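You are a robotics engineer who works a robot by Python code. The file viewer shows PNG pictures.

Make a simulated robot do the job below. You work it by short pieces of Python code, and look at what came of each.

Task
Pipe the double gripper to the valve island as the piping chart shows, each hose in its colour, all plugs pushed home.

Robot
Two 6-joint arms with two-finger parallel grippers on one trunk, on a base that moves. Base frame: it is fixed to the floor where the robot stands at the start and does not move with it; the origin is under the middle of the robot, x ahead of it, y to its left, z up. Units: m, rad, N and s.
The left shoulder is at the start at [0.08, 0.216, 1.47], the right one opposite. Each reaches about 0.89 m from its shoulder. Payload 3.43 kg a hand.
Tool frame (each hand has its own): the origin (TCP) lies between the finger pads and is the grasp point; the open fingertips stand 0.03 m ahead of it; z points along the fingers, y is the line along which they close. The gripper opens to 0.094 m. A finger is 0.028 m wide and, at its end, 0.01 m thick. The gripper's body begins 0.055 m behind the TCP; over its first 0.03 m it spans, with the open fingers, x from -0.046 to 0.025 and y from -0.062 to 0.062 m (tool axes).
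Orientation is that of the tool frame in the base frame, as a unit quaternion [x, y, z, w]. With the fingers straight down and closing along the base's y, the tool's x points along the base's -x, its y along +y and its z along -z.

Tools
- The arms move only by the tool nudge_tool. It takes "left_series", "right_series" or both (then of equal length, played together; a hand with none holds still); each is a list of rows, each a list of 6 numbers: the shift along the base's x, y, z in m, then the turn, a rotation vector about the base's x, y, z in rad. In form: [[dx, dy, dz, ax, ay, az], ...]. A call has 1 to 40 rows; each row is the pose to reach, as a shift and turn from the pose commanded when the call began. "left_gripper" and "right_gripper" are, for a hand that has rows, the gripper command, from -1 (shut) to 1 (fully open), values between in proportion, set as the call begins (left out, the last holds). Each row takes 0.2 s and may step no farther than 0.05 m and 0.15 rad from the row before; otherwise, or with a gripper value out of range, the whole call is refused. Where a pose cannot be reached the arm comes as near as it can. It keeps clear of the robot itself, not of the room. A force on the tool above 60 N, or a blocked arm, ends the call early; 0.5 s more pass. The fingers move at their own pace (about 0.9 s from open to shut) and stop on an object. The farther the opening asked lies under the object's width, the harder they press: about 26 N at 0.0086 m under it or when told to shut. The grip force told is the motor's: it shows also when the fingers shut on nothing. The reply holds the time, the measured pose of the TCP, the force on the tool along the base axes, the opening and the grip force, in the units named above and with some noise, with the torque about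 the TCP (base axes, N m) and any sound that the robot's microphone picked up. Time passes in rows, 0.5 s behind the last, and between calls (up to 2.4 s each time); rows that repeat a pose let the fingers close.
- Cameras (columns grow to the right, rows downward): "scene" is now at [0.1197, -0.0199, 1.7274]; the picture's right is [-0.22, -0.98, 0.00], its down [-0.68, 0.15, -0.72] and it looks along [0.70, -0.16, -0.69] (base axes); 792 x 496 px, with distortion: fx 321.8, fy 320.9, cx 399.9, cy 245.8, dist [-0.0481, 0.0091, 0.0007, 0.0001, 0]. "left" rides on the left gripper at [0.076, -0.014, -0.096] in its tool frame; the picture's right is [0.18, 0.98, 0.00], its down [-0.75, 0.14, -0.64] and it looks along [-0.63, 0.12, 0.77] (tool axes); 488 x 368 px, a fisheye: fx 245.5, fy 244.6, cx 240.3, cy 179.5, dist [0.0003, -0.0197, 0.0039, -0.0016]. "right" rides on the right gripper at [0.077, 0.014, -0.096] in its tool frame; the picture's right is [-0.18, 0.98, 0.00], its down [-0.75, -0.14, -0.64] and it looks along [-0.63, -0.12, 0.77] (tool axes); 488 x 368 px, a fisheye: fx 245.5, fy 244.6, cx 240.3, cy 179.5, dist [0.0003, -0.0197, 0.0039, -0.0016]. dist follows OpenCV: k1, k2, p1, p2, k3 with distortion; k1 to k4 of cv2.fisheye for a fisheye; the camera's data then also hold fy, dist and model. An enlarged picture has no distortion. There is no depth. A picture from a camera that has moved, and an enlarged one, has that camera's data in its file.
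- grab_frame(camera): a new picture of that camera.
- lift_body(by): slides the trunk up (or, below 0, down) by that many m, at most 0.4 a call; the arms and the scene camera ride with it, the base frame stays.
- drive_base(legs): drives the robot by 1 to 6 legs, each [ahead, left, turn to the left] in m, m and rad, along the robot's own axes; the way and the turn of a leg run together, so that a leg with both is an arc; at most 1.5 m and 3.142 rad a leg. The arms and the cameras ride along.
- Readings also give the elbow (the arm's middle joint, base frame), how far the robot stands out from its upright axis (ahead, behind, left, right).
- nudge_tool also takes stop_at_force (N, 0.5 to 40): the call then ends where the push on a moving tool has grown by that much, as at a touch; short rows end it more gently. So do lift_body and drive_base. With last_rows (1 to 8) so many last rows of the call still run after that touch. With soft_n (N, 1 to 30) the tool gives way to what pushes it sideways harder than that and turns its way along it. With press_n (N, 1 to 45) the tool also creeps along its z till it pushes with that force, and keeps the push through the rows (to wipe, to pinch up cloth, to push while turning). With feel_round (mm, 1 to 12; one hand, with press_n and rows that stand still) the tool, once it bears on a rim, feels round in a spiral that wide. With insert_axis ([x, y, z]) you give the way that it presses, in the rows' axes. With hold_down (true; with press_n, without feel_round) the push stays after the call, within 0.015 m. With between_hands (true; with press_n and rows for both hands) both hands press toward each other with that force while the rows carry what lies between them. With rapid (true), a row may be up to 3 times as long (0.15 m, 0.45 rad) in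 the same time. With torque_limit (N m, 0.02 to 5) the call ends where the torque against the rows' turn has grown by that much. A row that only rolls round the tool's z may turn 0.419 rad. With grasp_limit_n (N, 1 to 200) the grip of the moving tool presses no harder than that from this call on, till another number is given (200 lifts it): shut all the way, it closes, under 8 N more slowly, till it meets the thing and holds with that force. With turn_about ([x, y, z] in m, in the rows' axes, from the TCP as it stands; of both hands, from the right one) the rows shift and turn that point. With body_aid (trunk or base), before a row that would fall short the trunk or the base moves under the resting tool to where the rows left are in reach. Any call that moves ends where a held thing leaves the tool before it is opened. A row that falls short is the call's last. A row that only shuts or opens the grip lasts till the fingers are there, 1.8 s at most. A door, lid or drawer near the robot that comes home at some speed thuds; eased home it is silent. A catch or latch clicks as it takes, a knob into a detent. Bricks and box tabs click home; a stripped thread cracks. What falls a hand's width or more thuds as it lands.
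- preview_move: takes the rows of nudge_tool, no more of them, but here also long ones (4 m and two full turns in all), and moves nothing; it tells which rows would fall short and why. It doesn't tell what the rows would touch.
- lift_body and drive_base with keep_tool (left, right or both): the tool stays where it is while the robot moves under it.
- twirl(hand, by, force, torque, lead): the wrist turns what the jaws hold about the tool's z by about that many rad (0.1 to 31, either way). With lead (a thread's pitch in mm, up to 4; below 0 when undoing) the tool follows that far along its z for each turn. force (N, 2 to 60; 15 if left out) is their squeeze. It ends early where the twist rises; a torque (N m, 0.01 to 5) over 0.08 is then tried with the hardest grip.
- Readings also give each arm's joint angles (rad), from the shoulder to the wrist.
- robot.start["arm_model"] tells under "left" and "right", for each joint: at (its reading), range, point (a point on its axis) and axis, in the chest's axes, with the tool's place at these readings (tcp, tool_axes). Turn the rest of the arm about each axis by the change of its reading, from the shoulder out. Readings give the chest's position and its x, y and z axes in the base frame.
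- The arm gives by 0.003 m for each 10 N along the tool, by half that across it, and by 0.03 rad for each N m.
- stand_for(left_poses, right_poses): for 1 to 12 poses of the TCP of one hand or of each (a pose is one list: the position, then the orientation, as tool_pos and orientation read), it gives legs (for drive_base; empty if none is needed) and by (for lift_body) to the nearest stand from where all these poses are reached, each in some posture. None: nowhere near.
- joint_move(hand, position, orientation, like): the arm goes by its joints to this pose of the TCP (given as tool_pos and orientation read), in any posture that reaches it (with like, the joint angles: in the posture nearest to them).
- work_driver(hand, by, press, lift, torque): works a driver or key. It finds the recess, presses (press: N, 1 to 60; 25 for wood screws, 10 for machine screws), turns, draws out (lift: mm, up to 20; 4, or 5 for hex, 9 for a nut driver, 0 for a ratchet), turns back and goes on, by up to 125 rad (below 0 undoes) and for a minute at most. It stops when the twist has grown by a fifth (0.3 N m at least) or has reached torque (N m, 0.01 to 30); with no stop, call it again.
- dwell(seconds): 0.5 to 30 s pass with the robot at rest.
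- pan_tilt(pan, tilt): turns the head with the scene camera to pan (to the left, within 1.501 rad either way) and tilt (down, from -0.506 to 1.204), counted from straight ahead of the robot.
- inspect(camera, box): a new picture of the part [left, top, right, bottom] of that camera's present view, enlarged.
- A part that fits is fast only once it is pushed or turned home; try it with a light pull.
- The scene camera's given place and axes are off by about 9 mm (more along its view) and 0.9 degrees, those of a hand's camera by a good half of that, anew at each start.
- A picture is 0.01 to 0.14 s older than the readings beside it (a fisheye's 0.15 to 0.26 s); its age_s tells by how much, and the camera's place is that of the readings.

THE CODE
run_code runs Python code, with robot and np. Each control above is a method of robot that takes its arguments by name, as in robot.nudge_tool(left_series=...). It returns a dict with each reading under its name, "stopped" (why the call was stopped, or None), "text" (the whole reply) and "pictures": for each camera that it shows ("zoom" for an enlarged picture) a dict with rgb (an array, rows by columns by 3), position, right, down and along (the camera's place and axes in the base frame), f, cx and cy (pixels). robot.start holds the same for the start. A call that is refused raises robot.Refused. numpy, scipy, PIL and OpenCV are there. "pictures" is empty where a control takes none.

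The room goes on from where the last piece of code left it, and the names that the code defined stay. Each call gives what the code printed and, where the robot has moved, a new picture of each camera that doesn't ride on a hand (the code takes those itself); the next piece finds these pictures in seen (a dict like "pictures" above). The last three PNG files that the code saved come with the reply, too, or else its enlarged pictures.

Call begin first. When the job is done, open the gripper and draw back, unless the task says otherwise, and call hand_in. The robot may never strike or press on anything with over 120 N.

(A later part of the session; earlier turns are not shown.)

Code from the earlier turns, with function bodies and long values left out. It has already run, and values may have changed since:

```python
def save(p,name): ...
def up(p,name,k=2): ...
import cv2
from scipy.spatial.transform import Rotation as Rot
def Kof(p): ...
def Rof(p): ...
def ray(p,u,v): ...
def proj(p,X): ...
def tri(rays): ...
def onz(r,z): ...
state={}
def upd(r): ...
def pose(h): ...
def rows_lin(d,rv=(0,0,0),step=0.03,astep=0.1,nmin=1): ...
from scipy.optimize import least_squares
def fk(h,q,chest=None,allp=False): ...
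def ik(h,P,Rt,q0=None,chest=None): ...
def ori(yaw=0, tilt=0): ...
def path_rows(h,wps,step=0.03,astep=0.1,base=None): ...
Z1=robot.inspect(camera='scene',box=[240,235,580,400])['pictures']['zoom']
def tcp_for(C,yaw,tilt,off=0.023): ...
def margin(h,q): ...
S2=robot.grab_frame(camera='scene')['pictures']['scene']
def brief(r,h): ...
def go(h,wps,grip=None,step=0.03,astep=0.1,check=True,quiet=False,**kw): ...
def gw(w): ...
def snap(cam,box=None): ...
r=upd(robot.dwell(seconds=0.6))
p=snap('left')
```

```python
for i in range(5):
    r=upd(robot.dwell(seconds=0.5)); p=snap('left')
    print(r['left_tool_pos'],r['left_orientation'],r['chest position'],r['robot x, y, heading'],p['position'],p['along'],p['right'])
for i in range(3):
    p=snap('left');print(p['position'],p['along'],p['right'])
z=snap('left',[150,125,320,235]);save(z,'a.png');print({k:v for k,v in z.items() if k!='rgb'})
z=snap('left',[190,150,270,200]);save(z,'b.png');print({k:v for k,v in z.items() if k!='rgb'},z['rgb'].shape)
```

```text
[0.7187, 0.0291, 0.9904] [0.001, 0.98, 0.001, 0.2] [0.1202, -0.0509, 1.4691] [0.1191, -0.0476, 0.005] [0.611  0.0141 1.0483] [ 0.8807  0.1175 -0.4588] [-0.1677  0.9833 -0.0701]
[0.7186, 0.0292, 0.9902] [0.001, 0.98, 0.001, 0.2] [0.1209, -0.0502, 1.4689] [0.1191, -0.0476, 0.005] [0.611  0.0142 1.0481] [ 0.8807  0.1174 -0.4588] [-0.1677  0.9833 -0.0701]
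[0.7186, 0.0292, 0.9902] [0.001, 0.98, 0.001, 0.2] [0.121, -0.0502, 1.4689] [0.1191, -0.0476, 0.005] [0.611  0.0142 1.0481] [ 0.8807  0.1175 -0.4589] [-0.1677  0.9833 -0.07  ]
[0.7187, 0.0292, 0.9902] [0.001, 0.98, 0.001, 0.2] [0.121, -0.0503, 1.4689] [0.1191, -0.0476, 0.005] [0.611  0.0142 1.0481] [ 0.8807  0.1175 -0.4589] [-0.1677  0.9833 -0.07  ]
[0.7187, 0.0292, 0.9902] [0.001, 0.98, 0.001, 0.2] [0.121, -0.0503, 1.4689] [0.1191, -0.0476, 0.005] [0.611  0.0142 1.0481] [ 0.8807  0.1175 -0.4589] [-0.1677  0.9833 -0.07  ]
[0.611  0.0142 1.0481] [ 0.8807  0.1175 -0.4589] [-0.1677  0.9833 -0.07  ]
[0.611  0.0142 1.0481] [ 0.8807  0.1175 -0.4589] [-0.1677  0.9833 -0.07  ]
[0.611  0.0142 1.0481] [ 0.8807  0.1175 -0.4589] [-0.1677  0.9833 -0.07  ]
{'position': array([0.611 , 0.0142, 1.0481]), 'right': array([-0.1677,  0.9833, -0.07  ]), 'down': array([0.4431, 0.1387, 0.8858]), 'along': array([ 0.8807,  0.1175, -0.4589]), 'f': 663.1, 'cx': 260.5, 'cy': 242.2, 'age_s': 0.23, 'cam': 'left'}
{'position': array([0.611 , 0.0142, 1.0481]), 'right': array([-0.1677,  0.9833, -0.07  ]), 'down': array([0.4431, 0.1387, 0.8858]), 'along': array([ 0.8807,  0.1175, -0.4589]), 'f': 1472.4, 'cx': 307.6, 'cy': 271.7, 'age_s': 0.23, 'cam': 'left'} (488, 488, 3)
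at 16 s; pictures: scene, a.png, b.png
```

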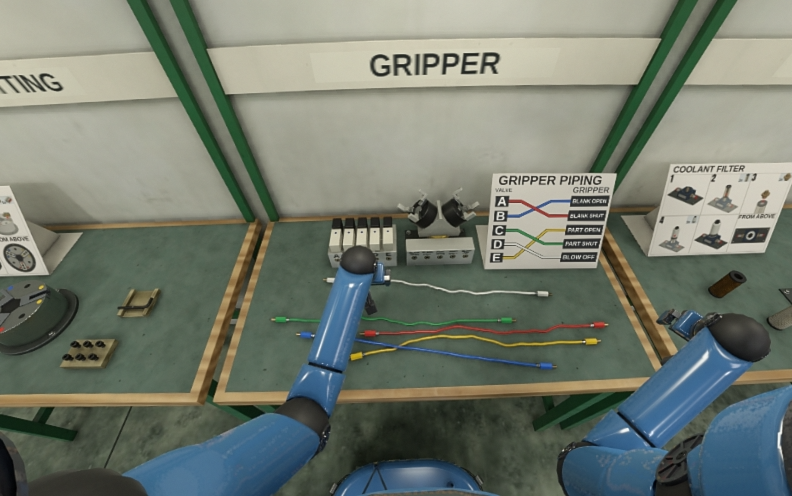

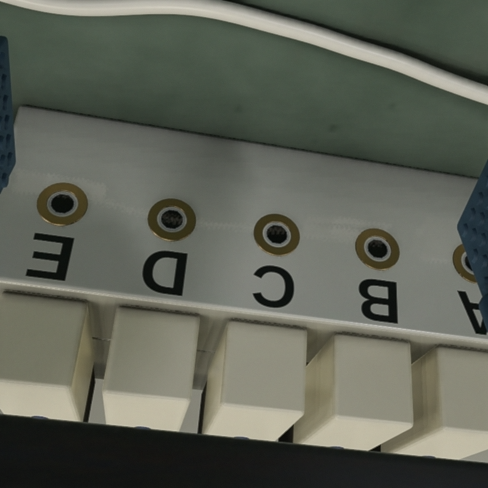

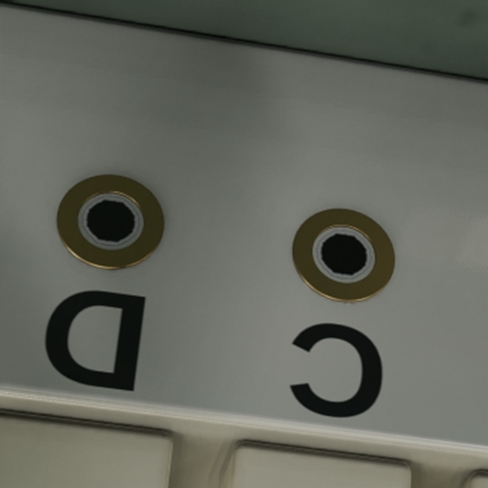

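```python
names=['A','B','C','D','E','p1','p2','p3','p4','p5']
PORT={n:np.array([0.808,y,0.925]) for n,y in zip(names,[0.108,0.07,0.031,-0.008,-0.047,-0.125,-0.164,-0.203,-0.242,-0.281])}
def rings(p,minA=150):
    im=np.asarray(p['rgb']).astype(np.float32); im=cv2.GaussianBlur(im,(0,0),1.0)
    s=(0.5*(im[...,0]+im[...,1])-im[...,2])/(im.mean(2)+10)
    m=((s>0.33)&(im[...,0]>0.93*im[...,1])).astype(np.uint8)
    cs,hh=cv2.findContours(m,cv2.RETR_CCOMP,cv2.CHAIN_APPROX_NONE); out=[]
    for c,h_ in zip(cs,hh[0] if hh is not None else []):
        if h_[3]>=0 or h_[2]<0 or len(c)<25 or cv2.contourArea(c)<minA: continue
        e=cv2.fitEllipse(c); (cx,cy),(a,b),an=e
        t=np.radians(an); q=(c[:,0]-[cx,cy])@np.array([[np.cos(t),-np.sin(t)],[np.sin(t),np.cos(t)]])
        res=np.std(np.hypot(q[:,0]/(a/2),q[:,1]/(b/2)))
        if res<0.03: out.append((cx,cy,a,b,res))
    return out
print(rings(z))
def snap_at(cam,X,half=41,ref=None):
    ref=snap(cam) if ref is None else ref
    u,v=proj(ref,X); H,W=ref['rgb'].shape[:2]
    hx=half; hy=half*(H/W if cam=='scene' else 1)
    if not(0<u<W and 0<v<H): return None
    u=np.clip(u,hx,W-hx);v=np.clip(v,hy,H-hy)
    return snap(cam,[u-hx,v-hy,u+hx,v+hy])
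OBS=[]
def collect(cam,ns):
    upd(robot.dwell(seconds=0.5)); ref=snap(cam); got=[]
    for n in ns:
        u,v=proj(ref,PORT[n])
        if cam!='scene' and not(60<u<430 and 30<v<260): continue
        zz=snap_at(cam,PORT[n],ref=ref,half=41 if cam!='scene' else 66)
        if zz is None: continue
        pr=proj(zz,PORT[n]); dist=np.linalg.norm(PORT[n]-zz['position'])
        c=[x for x in rings(zz) if np.hypot(x[0]-pr[0],x[1]-pr[1])<0.014*zz['f']/dist]
        if len(c)==1:
            o,d=ray(zz,c[0][0],c[0][1]); OBS.append(dict(cam=cam,n=n,o=o,R=Rof(zz),dc=Rof(zz).T@d,size=max(c[0][2:4])/zz['f'],view=state['t']))
            got.append((n,np.round(np.array(c[0][:2])-pr).tolist()))
    print(got)
collect('left',names)
```

```text
[(343.2911682128906, 254.80519104003906, 87.98526000976562, 101.56700134277344, np.float64(0.006418155400227933)), (110.13379669189453, 221.40493774414062, 91.31556701660156, 104.87905883789062, np.float64(0.006302578302932551))]
[]
at 17 s; pictures: scene, 052_zoom.png, 053_zoom.png, 054_zoom.png
```

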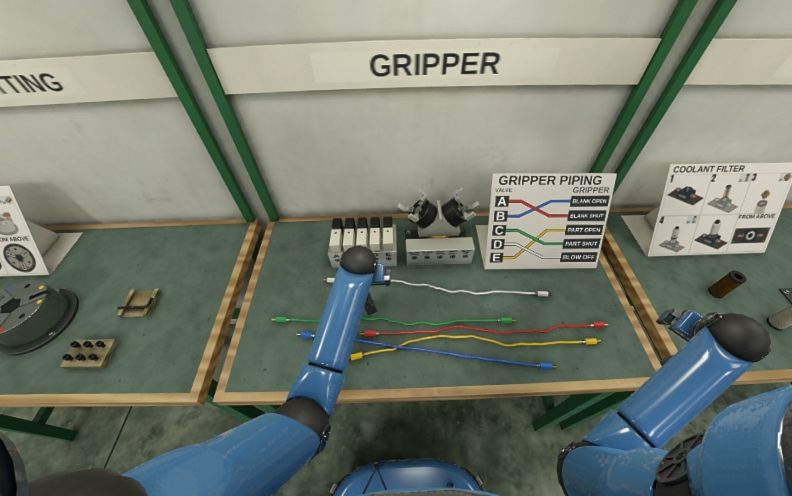

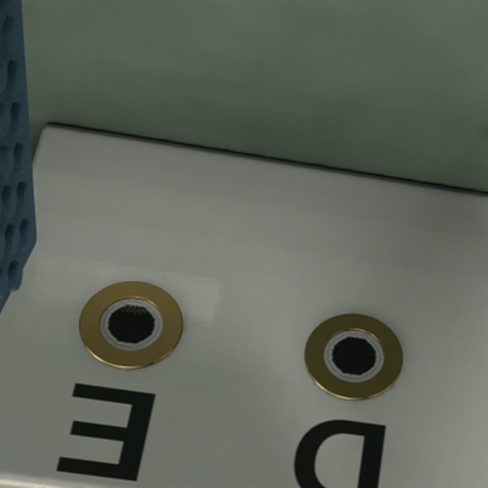

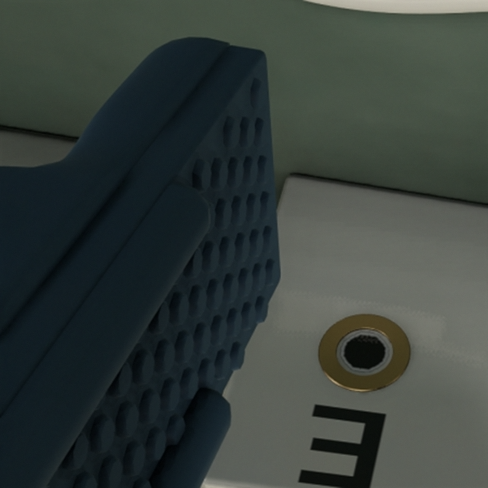

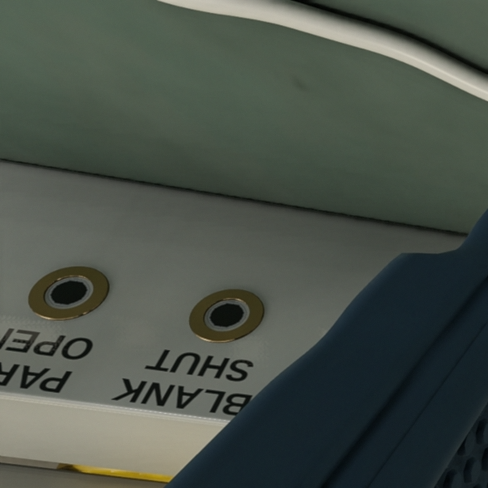

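```python
p=snap('left')
pxL=dict(B=(565,364),C=(492,353),D=(414,342),E=(338,331),p2=(141,305),p3=(91,297),p4=(50,292),p5=(15,288))
pxS=dict(A=(175,177),B=(203,172),C=(231,168),D=(259,164),E=(286,159),p1=(340,151),p2=(367,146),p3=(393,142),p4=(419,138),p5=(445,134))
for n in pxL:
    print(n,tri([ray(p,pxL[n][0]/2-.25,pxL[n][1]/2-.25),ray(Z1,*pxS[n])]))
```

```text
B (array([0.7784, 0.0681, 0.9589]), [0.0025256348255454876, 0.002525634825545366])
C (array([0.7759, 0.0343, 0.9602]), [0.005891192013055067, 0.005891192013055033])
D (array([0.7832, 0.0005, 0.9538]), [0.00932134594634513, 0.009321345946345117])
E (array([ 0.8006, -0.0361,  0.9404]), [0.011448472761063472, 0.011448472761063352])
p2 (array([ 0.8224, -0.1593,  0.923 ]), [0.012822836954445983, 0.012822836954446049])
p3 (array([ 0.8228, -0.1999,  0.9219]), [0.012133507996764749, 0.012133507996764893])
p4 (array([ 0.823 , -0.2403,  0.9215]), [0.012245172222535202, 0.012245172222535381])
p5 (array([ 0.8224, -0.2807,  0.9219]), [0.012339086226170038, 0.012339086226170167])
at 17 s; pictures: none, as the robot has not moved
```

```python
def onx(r,x):
    o,d=r; return o+d*(x-o[0])/d[0]
for n in pxL:
    PORT[n]=onx(ray(p,pxL[n][0]/2-.25,pxL[n][1]/2-.25),0.815); print(n,PORT[n])
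PORT['A']=2*PORT['B']-PORT['C'];PORT['p1']=2*PORT['p2']-PORT['p3']
collect('left',names)
for P,yw,tl in [([0.72,0.07,0.985],-0.35,0.4),([0.735,0.03,0.965],0,0.45),([0.72,-0.01,0.985],0.35,0.4)]:
    go('left',[(P,ori(yw,tl),4)],quiet=True); collect('left',names[:7])
up(snap('left'),'a.png')
```

```text
B [0.815  0.0829 0.9378]
C [0.815  0.0464 0.9375]
D [0.815  0.0089 0.9375]
E [ 0.815  -0.0278  0.9373]
p2 [ 0.815  -0.14    0.9379]
p3 [ 0.815  -0.1786  0.937 ]
p4 [ 0.815  -0.2159  0.9373]
p5 [ 0.815  -0.2541  0.9376]
[('B', [5.0, 1.0]), ('C', [3.0, 2.0]), ('D', [5.0, 2.0]), ('E', [2.0, 3.0]), ('p2', [-1.0, -0.0])]
[('B', [73.0, 6.0]), ('C', [67.0, 8.0]), ('D', [62.0, 7.0]), ('E', [51.0, 7.0])]
[('B', [8.0, -4.0]), ('C', [9.0, -2.0]), ('D', [14.0, -1.0]), ('E', [12.0, -0.0])]
[('A', [-30.0, 1.0]), ('B', [-34.0, 2.0]), ('C', [-39.0, 3.0]), ('D', [-39.0, 3.0]), ('E', [-41.0, 2.0]), ('p1', [-39.0, -7.0])]
at 22 s; pictures: scene, a.png
```

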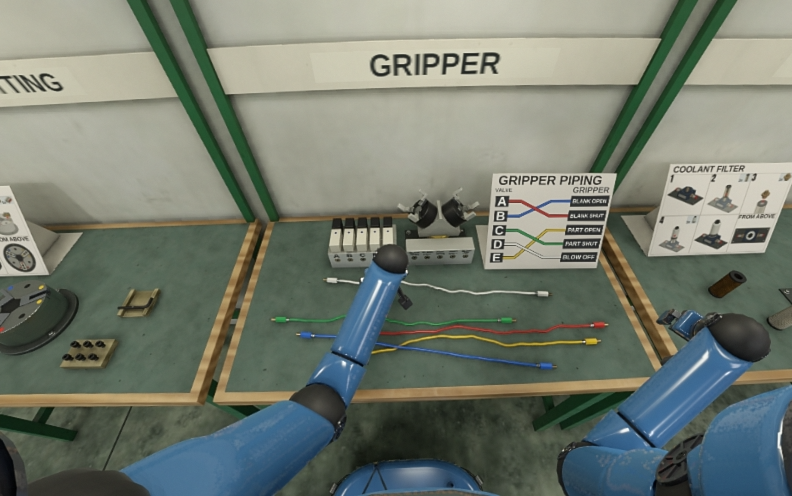

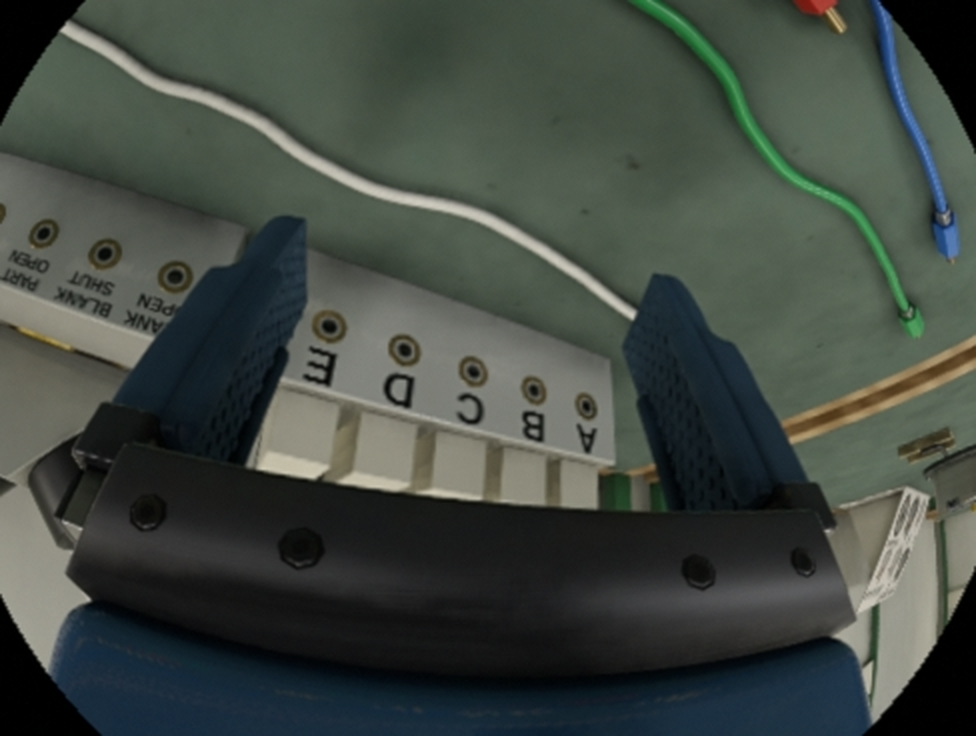

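```python
CAL={'left':np.zeros(6),'right':np.zeros(6),'scene':np.zeros(6)}  # dpos (camera axes), drot (camera axes)
def bundle(cams=('left',),verbose=True):
    ob=[o for o in OBS if o['cam'] in cams]
    ns=[n for n in names if sum(o['n']==n for o in ob)>=2]; ob=[o for o in ob if o['n'] in ns]
    def f(x):
        res=[]
        for o in ob:
            c=x[6*cams.index(o['cam']):][:6]; X=x[6*len(cams)+3*ns.index(o['n']):][:3]
            oo=o['o']+o['R']@c[:3]; d=o['R']@Rot.from_rotvec(c[3:]).apply(o['dc'])
            res+=list(np.cross(X-oo,d)/0.0002)
        for i in range(len(cams)): res+=list(x[6*i:6*i+3]/0.004)+list(x[6*i+3:6*i+6]/0.008)
        return np.array(res)
    x0=np.r_[np.concatenate([CAL[c] for c in cams]),np.concatenate([PORT[n] for n in ns])]
    s=least_squares(f,x0,loss='soft_l1',f_scale=2); cov=np.linalg.inv(s.jac.T@s.jac); sd=np.sqrt(np.diag(cov))
    for i,c in enumerate(cams):
        CAL[c]=s.x[6*i:6*i+6]; print(c,CAL[c],'sd',sd[6*i:6*i+6])
    for i,n in enumerate(ns):
        PORT[n]=s.x[6*len(cams)+3*i:][:3]; print(n,PORT[n],sd[6*len(cams)+3*i:][:3])
    e=np.linalg.norm(s.fun[:3*len(ob)].reshape(-1,3),axis=1)*0.2
    print('rms mm',np.sqrt((e**2).mean()).round(3),'max',e.max().round(3),len(ob))
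bundle()
def roll(R,a): return R*Rot.from_rotvec([0,0,a])
d=(PORT['E']-PORT['B'])/3
PORT['A']=PORT['B']-d
for i in range(5): PORT['p%d'%(i+1)]=PORT['E']+d*(2+i)
for P,Rt in [([0.75,0.03,1.02],ori(0,0.05)),([0.70,0.03,0.98],ori(0,0.7)),([0.72,0.03,1.0],Rot.from_rotvec([0.4,0,0])*ori(0,0.35)),([0.72,0.03,1.0],Rot.from_rotvec([-0.4,0,0])*ori(0,0.35)),([0.72,0.1,1.0],ori(-0.7,0.35)),([0.74,-0.06,1.0],ori(0.7,0.35)),([0.74,-0.12,0.98],ori(-0.3,0.4))]:
    try:
        go('left',[(P,Rt,4)],quiet=True); collect('left',names)
    except RuntimeError as e: print(e)
bundle()
up(snap('left'),'a.png')
```

```text
left [ 0.0003  0.0114  0.0159 -0.0133 -0.021   0.1475] sd [0.0015 0.0064 0.0046 0.005  0.0051 0.0168]
B [0.8471 0.0854 0.9455] [0.0008 0.0014 0.0068]
C [0.8427 0.0475 0.9416] [0.0006 0.0009 0.0067]
D [0.8382 0.0098 0.9376] [0.0006 0.0007 0.0066]
E [ 0.8341 -0.0276  0.9335] [0.0008 0.0011 0.0065]
rms mm 0.414 max 0.746 16
[('C', [26.0, -67.0]), ('D', [9.0, -37.0]), ('E', [-11.0, -7.0])]
[('D', [20.0, -70.0]), ('E', [-1.0, -43.0]), ('p2', [-20.0, 21.0])]
[('D', [-30.0, -55.0])]
[('D', [41.0, -38.0]), ('E', [13.0, -17.0])]
[('D', [26.0, -51.0]), ('E', [21.0, -20.0]), ('p1', [17.0, 27.0])]
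[('C', [23.0, -64.0]), ('D', [-2.0, -50.0]), ('E', [-33.0, -34.0])]
[('p1', [-20.0, 30.0]), ('p2', [-32.0, 65.0])]
left [ 0.0055  0.0003  0.015   0.0014 -0.0201  0.0053] sd [0.0008 0.0006 0.0007 0.0017 0.0031 0.0013]
B [0.8425 0.0918 0.9246] [0.0007 0.0003 0.0005]
C [0.842  0.0523 0.9246] [0.0003 0.0003 0.0004]
D [0.8412 0.0129 0.9245] [0.0002 0.0003 0.0004]
E [ 0.8401 -0.0265  0.9248] [0.0002 0.0003 0.0004]
p1 [ 0.8389 -0.1066  0.9247] [0.0006 0.0004 0.0005]
p2 [ 0.8373 -0.1465  0.9246] [0.001  0.0004 0.0006]
rms mm 0.82 max 1.616 35
at 41 s; pictures: scene, a.png
```

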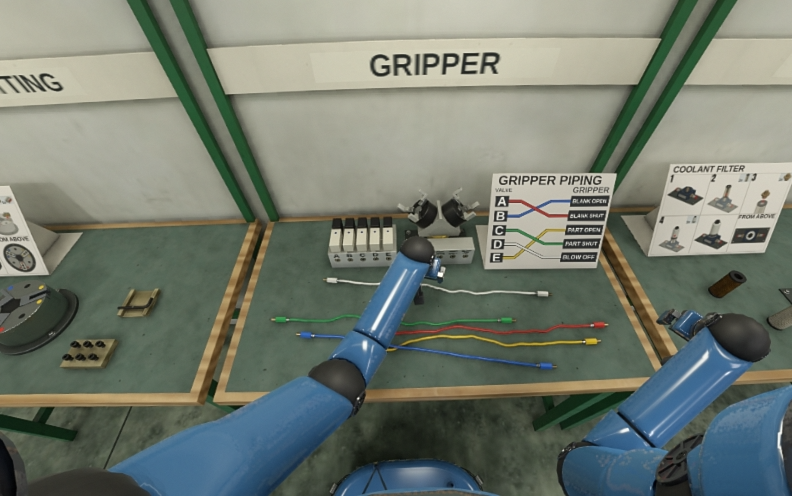

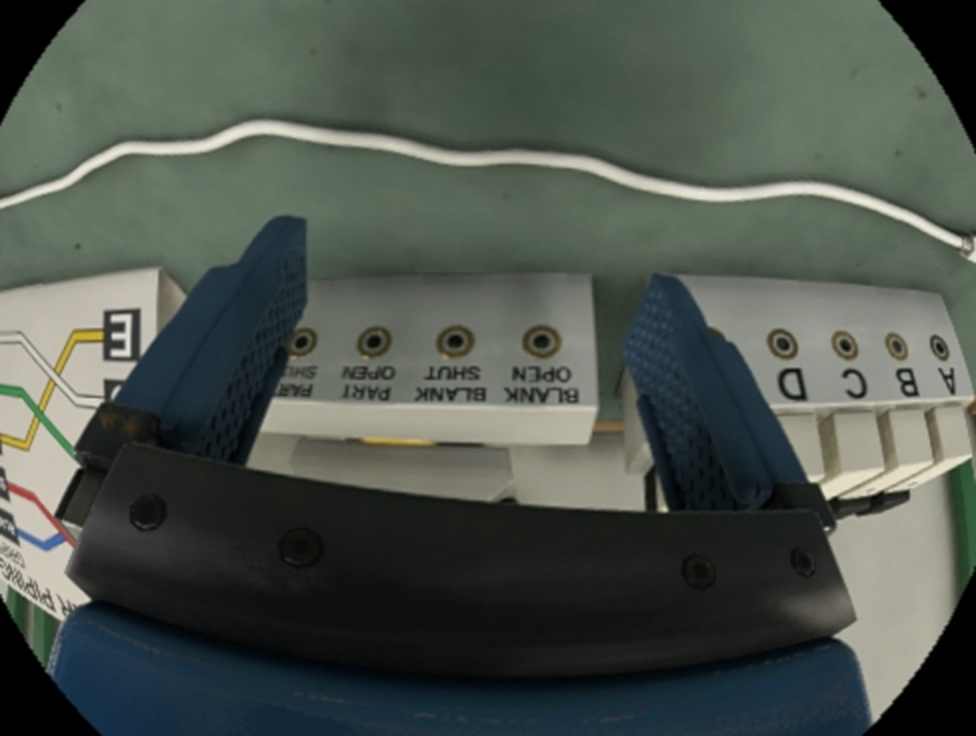

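```python
d=(PORT['E']-PORT['B'])/3
PORT['A']=PORT['B']-d
for i in range(2,5): PORT['p%d'%(i+1)]=PORT['p1']+d*i
def resid(cams=('left',)):
  for o in OBS:
    if o['cam'] not in cams: continue
    c=CAL[o['cam']];X=PORT[o['n']]
    oo=o['o']+o['R']@c[:3]; Rc=o['R']@Rot.from_rotvec(c[3:]).as_matrix(); xc=Rc.T@(X-oo); dd=o['dc']
    e=xc-dd*(xc@dd)
    print(o['view'],o['n'],(e*1000).round(2),'diam',round(o['size']*xc[2]*1000,2),'ang',np.degrees(np.arccos(dd[2])).round(1))
resid()
```

```text
17.2 B [ 1.1   1.18 -0.21] diam 17.34 ang 10.0
17.2 C [ 0.98  1.12 -0.02] diam 17.17 ang 1.5
17.2 D [1.12 0.93 0.17] diam 17.38 ang 7.9
17.2 E [1.14 0.9  0.39] diam 18.04 ang 16.9
17.2 p2 [0.81 0.09 0.69] diam 20.77 ang 40.4
18.9 B [-0.42 -0.13  0.07] diam 17.51 ang 11.0
18.9 C [-0.38 -0.3  -0.01] diam 17.22 ang 1.7
18.9 D [ 0.02 -0.53 -0.03] diam 17.34 ang 7.1
18.9 E [ 0.26 -0.47  0.04] diam 17.7 ang 15.2
20.7 B [ 0.13  0.07 -0.05] diam 17.37 ang 12.1
20.7 C [-0.27 -0.13 -0.  ] diam 17.23 ang 2.8
20.7 D [-0.16 -0.33 -0.04] diam 17.43 ang 7.7
20.7 E [-0.07 -0.23 -0.05] diam 18.12 ang 17.7
22.3 A [ 0.04 -0.44  0.01] diam 17.27 ang 13.6
22.3 B [-0.34 -0.54  0.05] diam 17.19 ang 7.3
22.3 C [-0.75 -0.62 -0.01] diam 17.2 ang 1.7
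22.3 D [-0.78 -0.8  -0.15] diam 17.35 ang 8.9
22.3 E [-0.65 -0.59 -0.26] diam 18.16 ang 18.0
22.3 p1 [-0.68 -0.62 -0.63] diam 21.63 ang 37.1
24.3 C [ 0.2   0.33 -0.02] diam 17.14 ang 1.8
24.3 D [0.26 0.21 0.02] diam 17.31 ang 7.5
24.3 E [0.29 0.1  0.06] diam 18.0 ang 16.8
26.6 D [-1.18  0.32 -0.08] diam 17.41 ang 10.5
26.6 E [-0.97  0.59 -0.16] diam 17.9 ang 17.9
26.6 p2 [-0.57  0.22 -0.4 ] diam 19.43 ang 39.8
29.3 D [ 1.52 -0.04  0.39] diam 17.85 ang 14.7
31.7 D [ 0.09  0.03 -0.02] diam 17.19 ang 1.5
31.7 E [0.16 0.05 0.01] diam 17.44 ang 9.9
34.6 D [-0.46 -0.02 -0.05] diam 17.13 ang 2.5
34.6 E [-0.4  -0.01 -0.1 ] diam 17.25 ang 9.2
34.6 p1 [ 0.13 -0.05  0.  ] diam 17.47 ang 19.7
38.6 C [ 0.27  0.16 -0.01] diam 17.08 ang 1.6
38.6 D [-0.03 -0.02 -0.01] diam 17.26 ang 6.3
38.6 E [-0.01  0.26  0.02] diam 17.64 ang 14.2
41.4 p1 [ 0.5   0.37 -0.07] diam 17.39 ang 7.4
41.4 p2 [-0.08 -0.11 -0.03] diam 17.26 ang 3.5
at 41 s; pictures: none, as the robot has not moved
```

```python
go('left',[([0.72,0.0,1.03],ori(0,0.4)),([0.66,0.36,1.05],ori(0.5,0.45))],quiet=True)
upd(robot.dwell(seconds=0.5))
Z4=snap('scene',[320,215,480,300]);save(Z4,'a.png')
for c in sorted(rings(Z4,30)): print(np.round(c,2),onz(ray(Z4,*c[:2]),0.925))
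for n in names: print(n,PORT[n],proj(Z4,PORT[n]))
```

```text
A [0.8433 0.1312 0.9245] [ 51.498  227.4802]
B [0.8425 0.0918 0.9246] [114.706  225.9797]
C [0.842  0.0523 0.9246] [177.8614 224.2629]
D [0.8412 0.0129 0.9245] [240.884  222.9279]
E [ 0.8401 -0.0265  0.9248] [303.8387 221.49  ]
p1 [ 0.8389 -0.1066  0.9247] [431.3846 218.2789]
p2 [ 0.8373 -0.1465  0.9246] [495.0659 217.8706]
p3 [ 0.8372 -0.1854  0.9248] [556.6763 215.3049]
p4 [ 0.8364 -0.2248  0.9249] [619.2008 213.8208]
p5 [ 0.8356 -0.2642  0.925 ] [681.6446 212.3386]
at 47 s; pictures: scene, a.png
```

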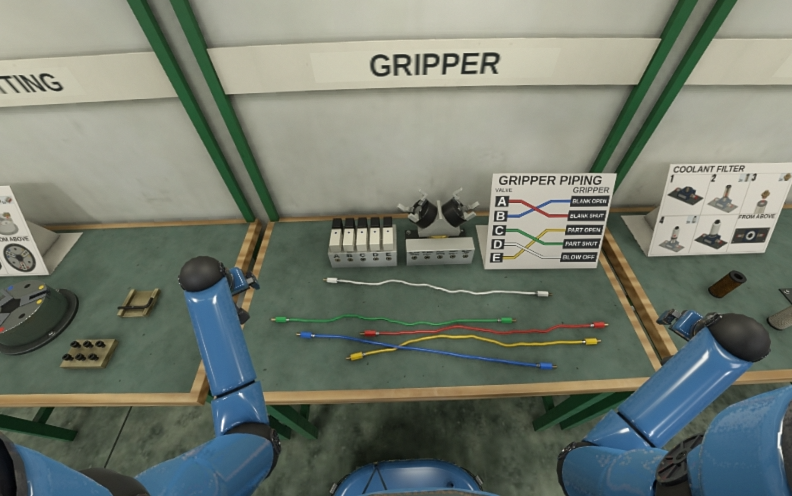

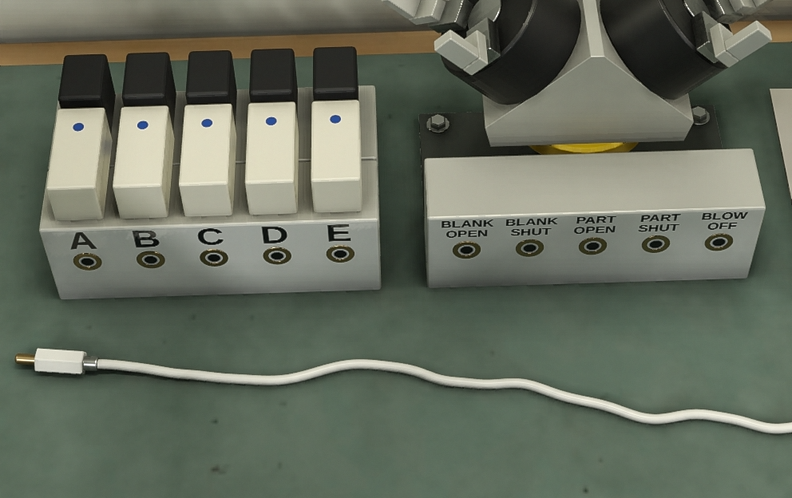

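```python
for n,px in zip(names,[(87.5,261),(150.5,260),(213.5,257.5),(277,255.5),(340,254),(466.5,250),(529.5,248),(592.5,246),(655.5,244),(718.5,242)]):
    o,d=ray(Z4,*px); OBS.append(dict(cam='scene',n=n,o=o,R=Rof(Z4),dc=Rof(Z4).T@d,size=0,view=state['t']))
def cal(p):
    q=dict(p); c=CAL[p['cam']]; R=Rof(p); q['position']=np.array(p['position'])+R@c[:3]
    R2=R@Rot.from_rotvec(c[3:]).as_matrix(); q['right'],q['down'],q['along']=R2.T; return q
def collect(cam,ns,tol=0.017):
    upd(robot.dwell(seconds=0.5)); ref=cal(snap(cam)); got=[]
    for n in ns:
        u,v=proj(ref,PORT[n])
        if not(140<u<350 and 30<v<260): continue
        zz=snap_at(cam,PORT[n],ref=ref)
        pr=proj(cal(zz),PORT[n]); dist=np.linalg.norm(PORT[n]-zz['position'])
        c=[x for x in rings(zz) if np.hypot(x[0]-pr[0],x[1]-pr[1])<tol*zz['f']/dist]
        if len(c)==1:
            o,d=ray(zz,c[0][0],c[0][1]); OBS.append(dict(cam=cam,n=n,o=o,R=Rof(zz),dc=Rof(zz).T@d,size=max(c[0][2:4])/zz['f'],view=state['t']))
            got.append((n,np.round(np.array(c[0][:2])-pr).tolist()))
    print(got)
go('right',[([0.6,-0.42,1.05],ori(-0.3,0.45)),([0.74,-0.19,0.985],ori(0,0.4))])
collect('right',names)
up(snap('right'),'a.png')
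```

```text
right t 51.2 pos [0.7404, -0.1894, 0.988] q [-0.001, 0.98, 0.0, 0.197] F [1.0, -0.4, 0.0] w 0.0939 g 0.1 stopped: None
[('p2', [-22.0, -27.0]), ('p3', [-25.0, -32.0]), ('p4', [-23.0, -33.0])]
at 52 s; pictures: scene, a.png
```

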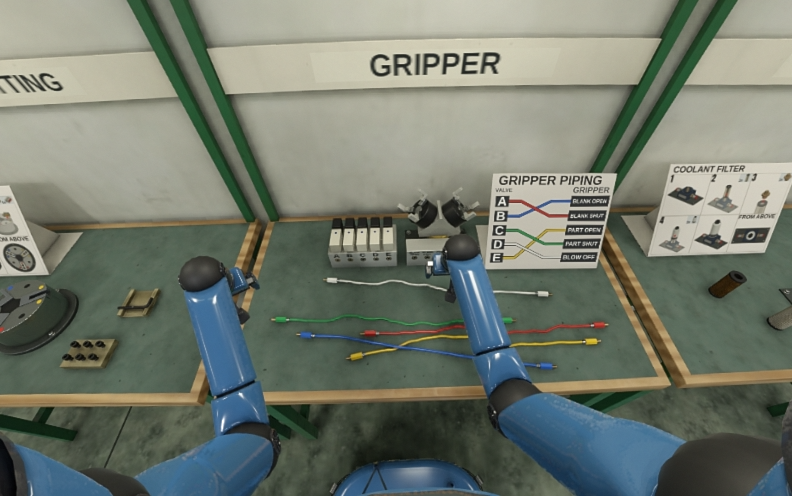

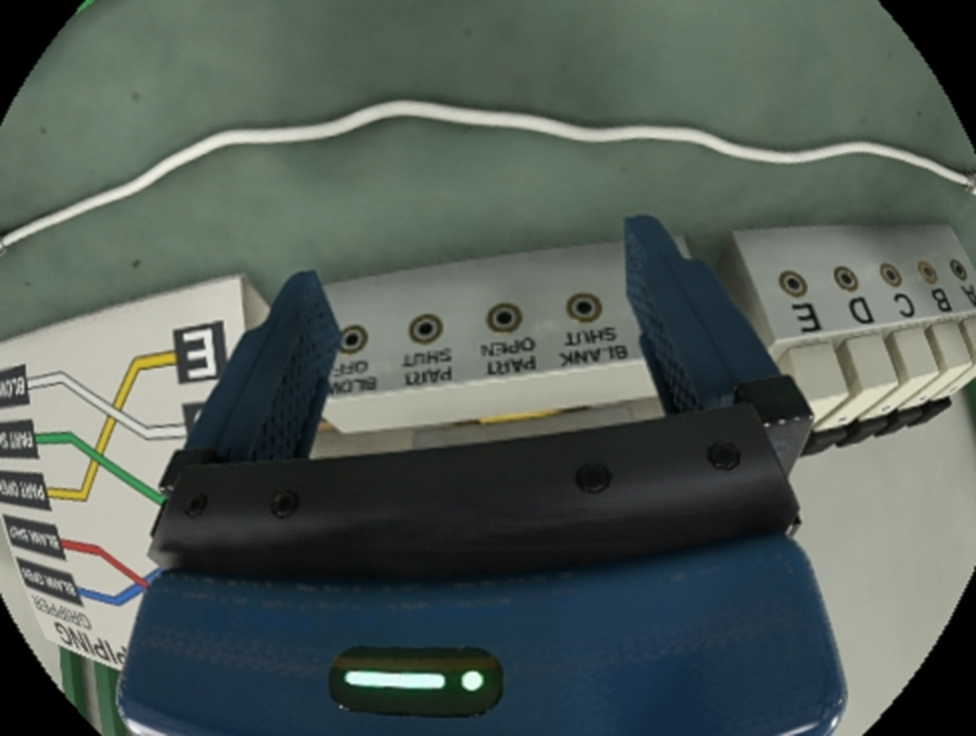

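```python
for P,Rt in [([0.76,-0.19,0.96],ori(0,0.35)),([0.76,-0.19,1.02],ori(0,0.05)),([0.71,-0.19,0.98],ori(0,0.7)),([0.74,-0.19,1.0],Rot.from_rotvec([0.4,0,0])*ori(0,0.35)),([0.74,-0.19,1.0],Rot.from_rotvec([-0.4,0,0])*ori(0,0.35)),([0.75,-0.12,0.99],ori(-0.6,0.35)),([0.745,-0.26,0.99],ori(0.6,0.35)),([0.75,-0.24,0.97],ori(0,0.35)),([0.75,-0.08,0.97],ori(0.1,0.35))]:
    try:
        go('right',[(P,Rt,4)],quiet=True); collect('right',names)
    except RuntimeError as e: print(e)
def bundle2(cams=('left','right','scene')):
    ob=[o for o in OBS if o['cam'] in cams and (o['dc'][2]>0.9 or o['cam']=='scene')]
    views=sorted(set((o['cam'],o['view']) for o in ob if o['cam']!='scene')); nc=6*len(cams)
    def ports(x):
        A=x[nc:nc+3];a=x[nc+3];s=x[nc+4];g=x[nc+5:nc+7]; u=np.array([np.sin(a),-np.cos(a),0])
        return {n:(A+u*s*i if i<5 else A+u*s*(i+1)+[g[0],g[1],0]) for i,n in enumerate(names)}
    def f(x):
        res=[];PP=ports(x)
        for o in ob:
            c=x[6*cams.index(o['cam']):][:6]; X=PP[o['n']]
            if o['cam']!='scene': c=c+x[nc+7+6*views.index((o['cam'],o['view'])):][:6]
            oo=o['o']+o['R']@c[:3]; d=o['R']@Rot.from_rotvec(c[3:]).apply(o['dc'])
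            res+=list(np.cross(X-oo,d)/(0.0001 if o['cam']!='scene' else 0.0004))
        for i,c in enumerate(cams):
            k=2 if c=='scene' else 1
            res+=list(x[6*i:6*i+3]/(0.004*k))+list(x[6*i+3:6*i+6]/(0.008*k))
        v=x[nc+7:].reshape(-1,6); res+=list((v[:,:3]/0.0005).ravel())+list((v[:,3:]/0.002).ravel())
        return np.array(res)
    x0=np.r_[np.concatenate([CAL[c] for c in cams]),PORT['A'],-0.02,0.04,0,0,np.zeros(6*len(views))]
    s=least_squares(f,x0,x_scale='jac'); sd=np.sqrt(np.diag(np.linalg.inv(s.jac.T@s.jac)))
    for i,c in enumerate(cams):
        CAL[c]=s.x[6*i:6*i+6]; print(c,CAL[c],'sd',sd[6*i:6*i+6])
    PORT.update(ports(s.x)); print(s.x[nc:nc+7],sd[nc:nc+7],'cost',s.cost,len(ob))
    print(s.x[nc+7:].reshape(-1,6)*1000)
    return s
sb=bundle2()
for n in names: print(n,PORT[n])
```

```text
[('p2', [-30.0, -31.0]), ('p3', [-34.0, -36.0]), ('p4', [-33.0, -37.0])]
[('p2', [-26.0, -23.0]), ('p3', [-29.0, -28.0]), ('p4', [-26.0, -29.0]), ('p5', [-23.0, -28.0])]
[('p2', [-22.0, -27.0]), ('p3', [-27.0, -30.0]), ('p4', [-28.0, -30.0]), ('p5', [-27.0, -30.0])]
[('E', [-23.0, -13.0]), ('p1', [-26.0, -21.0]), ('p2', [-25.0, -22.0]), ('p3', [-30.0, -25.0]), ('p4', [-30.0, -25.0])]
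[('p3', [-23.0, -38.0]), ('p4', [-22.0, -39.0]), ('p5', [-20.0, -38.0])]
[('p2', [-23.0, -27.0]), ('p3', [-26.0, -28.0]), ('p4', [-23.0, -27.0]), ('p5', [-20.0, -26.0])]
[('p1', [-22.0, -27.0]), ('p2', [-25.0, -28.0]), ('p3', [-28.0, -34.0]), ('p4', [-31.0, -38.0]), ('p5', [-33.0, -39.0])]
[('p3', [-35.0, -34.0]), ('p4', [-36.0, -37.0]), ('p5', [-35.0, -38.0])]
[('E', [-25.0, -35.0]), ('p1', [-15.0, -38.0])]
left [ 0.001  -0.0023  0.0128  0.0006 -0.0024  0.0087] sd [0.001  0.0008 0.0007 0.0024 0.0028 0.0014]
right [ 0.0019  0.0022 -0.0028 -0.0047  0.0004 -0.002 ] sd [0.001  0.0008 0.0007 0.0026 0.0028 0.0014]
scene [-0.0052 -0.0038 -0.0078  0.0146 -0.0155  0.0084] sd [0.0058 0.0072 0.0025 0.0071 0.0056 0.0019]
[ 0.8437  0.1323  0.9216 -0.0202  0.0401 -0.0002  0.0001] [0.0006 0.0007 0.0007 0.0023 0.0001 0.0002 0.0002] cost 28.57142011784259 78
[[ 0.5923  0.4275  0.1174 -1.7068  1.9724  0.3817]
 [-0.0797 -0.2509  0.3193  1.1296 -0.0336  0.696 ]
 [ 0.1915 -0.2928 -0.1448  0.9794  0.8417  0.3811]
 [-0.3305 -0.4874 -0.2024  1.8737 -1.024   0.1005]
 [ 0.1705  0.3607  0.2058 -1.3516  0.6874 -0.4949]
 [-0.6512  0.1096 -0.2223 -0.3012 -2.872  -0.5836]
 [ 0.4026  0.1802  0.1093 -0.6952  1.6651 -0.1528]
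 [ 0.3719  0.0356  0.0014 -0.1227  1.525   0.2567]
 [-0.4384 -0.0097 -0.1139  0.0674 -2.1821  0.2243]
 [-0.005  -0.1172  0.0029  0.2746 -0.0132  0.2432]
 [-0.2091  0.0086  0.1265 -0.1122 -0.7199 -0.507 ]
 [-0.3459 -0.0512 -0.4788  0.3055 -1.2755 -0.4821]
 [ 0.1025 -0.1859  0.4046  0.6334  0.3717 -0.2179]
 [ 0.1496 -0.0125 -0.5906  0.197   0.178   0.8093]
 [ 0.0587 -0.0562  0.3217  0.0391  0.1824  0.1888]
 [-0.0583 -0.0402 -0.0362  0.2578 -0.2139 -0.6527]
 [ 0.0421  0.239   0.0693 -1.2426  0.2745 -0.6282]
 [ 0.1249 -0.0368  0.077   0.0578  0.6252 -0.1751]
 [ 0.2809 -0.1071  0.2629  0.4379  1.0011 -0.0041]
 [-0.067   0.1636  0.0352 -0.5523 -0.1774  0.3013]
 [-0.2584  0.1214 -0.1089 -0.427  -0.9438  0.7386]]
A [0.8437 0.1323 0.9216]
B [0.8428 0.0923 0.9216]
C [0.842  0.0522 0.9216]
D [0.8412 0.0122 0.9216]
E [ 0.8404 -0.0279  0.9216]
p1 [ 0.8386 -0.1078  0.9216]
p2 [ 0.8378 -0.1479  0.9216]
p3 [ 0.837  -0.1879  0.9216]
p4 [ 0.8362 -0.228   0.9216]
p5 [ 0.8354 -0.268   0.9216]
at 74 s; pictures: scene, 276_zoom.png, 277_zoom.png, 278_zoom.png
```

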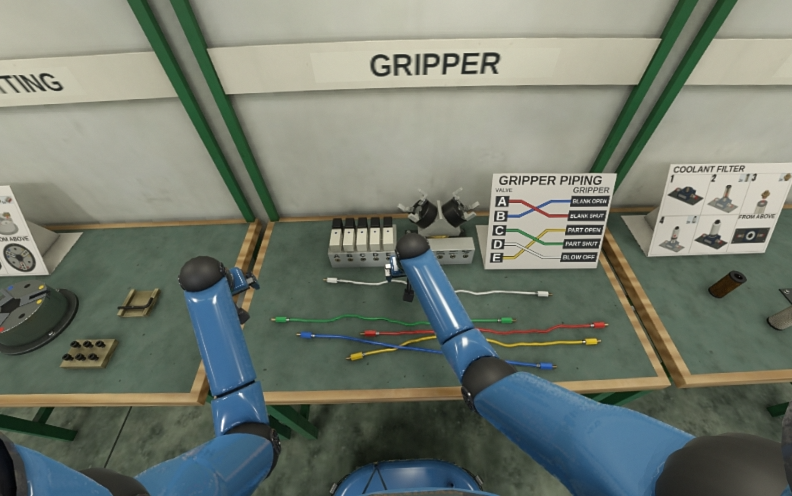

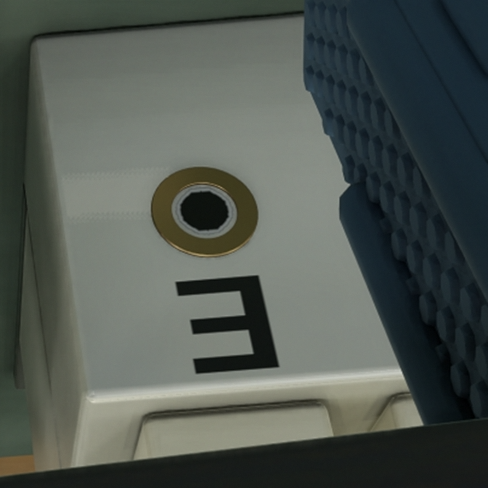

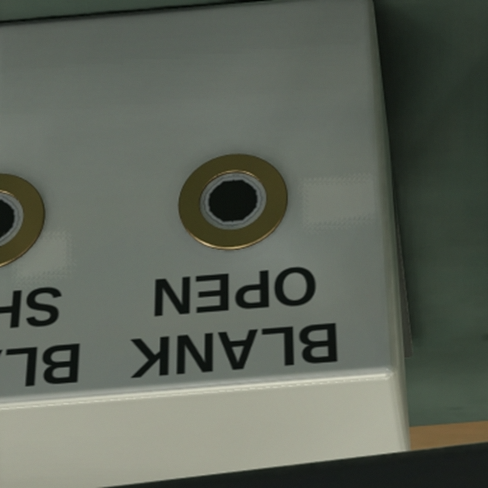

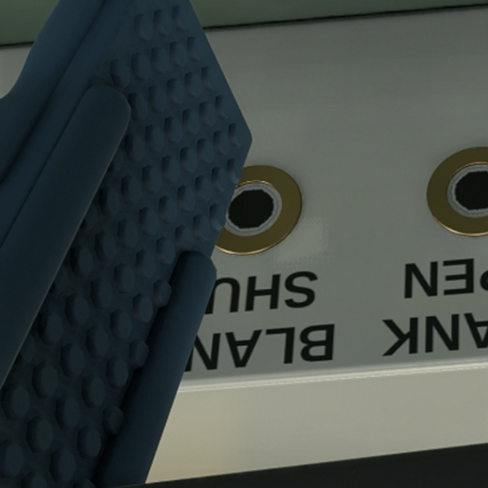

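```python
NRM=np.array([np.cos(-0.0202),np.sin(-0.0202),0]); YAW=-0.0202
def onplane(r,P,n):
    o,d=r; return o+d*((P-o)@n)/(d@n)
ref=cal(snap('right'))
z=cal(snap_at('right',PORT['p1'],ref=ref,half=60)); save(z,'a.png')
z1=cal(snap('right',[290,90,400,220]));save(z1,'b.png')
z2=cal(snap('right',[90,115,200,240]));save(z2,'c.png')
PR=pose('right')
```

```text
at 74 s; pictures: a.png, b.png, c.png
```

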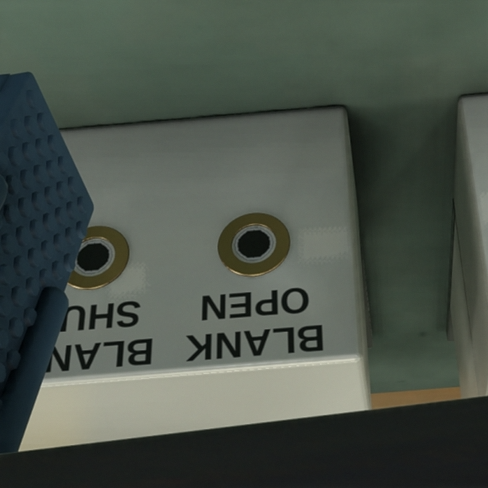

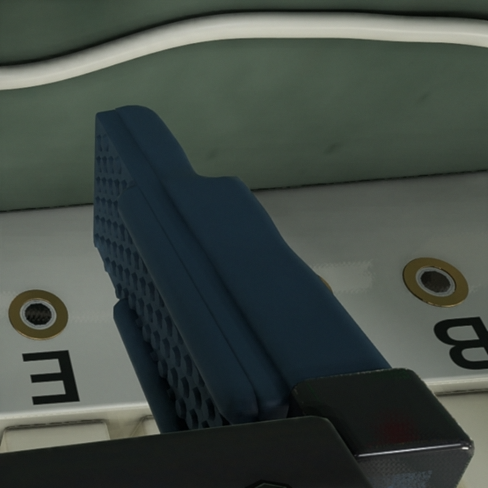

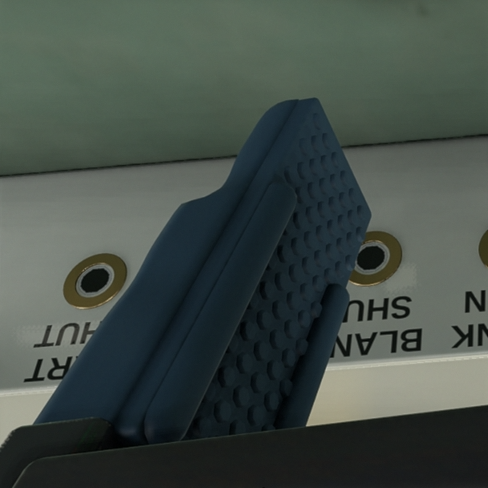

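```python
for px in [(254,244),(250,111),(346,105),(250,364),(360,356)]: print(px,onplane(ray(z,*px),PORT['p1'],NRM))
def totool(X,PR): return PR[1].inv().apply(X-PR[0])
ty=PR[1].apply([0,1,0])
for px in [(317,98),(371,215),(350,285),(288,181),(185,435),(305,425),(347,293)]:
    print(px,totool(onplane(ray(z2,*px),PR[0]-ty*0.047,ty),PR))
for px in [(96,113),(94,243),(118,205)]:
    print(px,totool(onplane(ray(z1,*px),PR[0]+ty*0.047,ty),PR))
tx=PR[1].apply([1,0,0])
for px in [(96,113),(152,110),(195,175),(240,180),(330,290),(390,368)]:
    print(px,totool(onplane(ray(z1,*px),PR[0]+tx*0.012,tx),PR))
```

```text
(254, 244) [ 0.8387 -0.1072  0.9215]
(250, 111) [ 0.8386 -0.1081  0.8798]
(346, 105) [ 0.8392 -0.0823  0.8805]
(250, 364) [ 0.8386 -0.1083  0.9533]
(360, 356) [ 0.8391 -0.083   0.9535]
(317, 98) [ 0.0146 -0.047   0.0287]
(371, 215) [-0.0121 -0.047   0.0283]
(350, 285) [-0.0133 -0.047   0.0089]
(288, 181) [ 0.0117 -0.047   0.007 ]
(185, 435) [ 0.0078 -0.047  -0.0401]
(305, 425) [-0.0143 -0.047  -0.0219]
(347, 293) [-0.0132 -0.047   0.0067]
(96, 113) [0.0157 0.047  0.0262]
(94, 243) [-0.0117  0.047   0.0261]
(118, 205) [0.0065 0.047  0.0101]
(96, 113) [0.012  0.0488 0.0338]
(152, 110) [0.012  0.0582 0.0312]
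(195, 175) [0.012  0.0577 0.0065]
(240, 180) [0.012  0.0632 0.003 ]
(330, 290) [ 0.012   0.0635 -0.0252]
(390, 368) [ 0.012   0.0632 -0.0395]
at 74 s; pictures: none, as the robot has not moved
```

```python
Z4['cam']='scene';Z4c=cal(Z4)
b=onz(ray(Z4c,207,216),0.9535);print('valve front bottom',b)
t=onx(ray(Z4c,207,184),b[0]);print('valve front top',t)
print('valve back',onz(ray(Z4c,207,104),t[2]))
print('block2 back',onz(ray(Z4c,590,153),0.9535))
go('right',[([0.70,-0.18,1.03],ori(0,0.5)),([0.66,-0.19,1.06],ori(0,1.0))],quiet=True);upd(robot.dwell(seconds=0.5))
RA=cal(snap('right',[140,90,350,250]));save(RA,'a.png')
go('right',[([0.62,-0.35,1.05],ori(-0.2,0.6)),([0.56,-0.66,1.06],ori(-0.8,0.5))],quiet=True);upd(robot.dwell(seconds=0.5))
Z5=cal(snap('scene',[385,180,495,275]));save(Z5,'b.png')
Z6=cal(snap('scene',[260,215,620,390]));save(Z6,'c.png')
```

```text
valve front bottom [0.8505 0.0533 0.9535]
valve front top [0.8505 0.0499 0.9845]
valve back [0.9163 0.0519 0.9845]
block2 back [ 0.8873 -0.1901  0.9535]
at 81 s; pictures: scene, a.png, b.png, c.png
```

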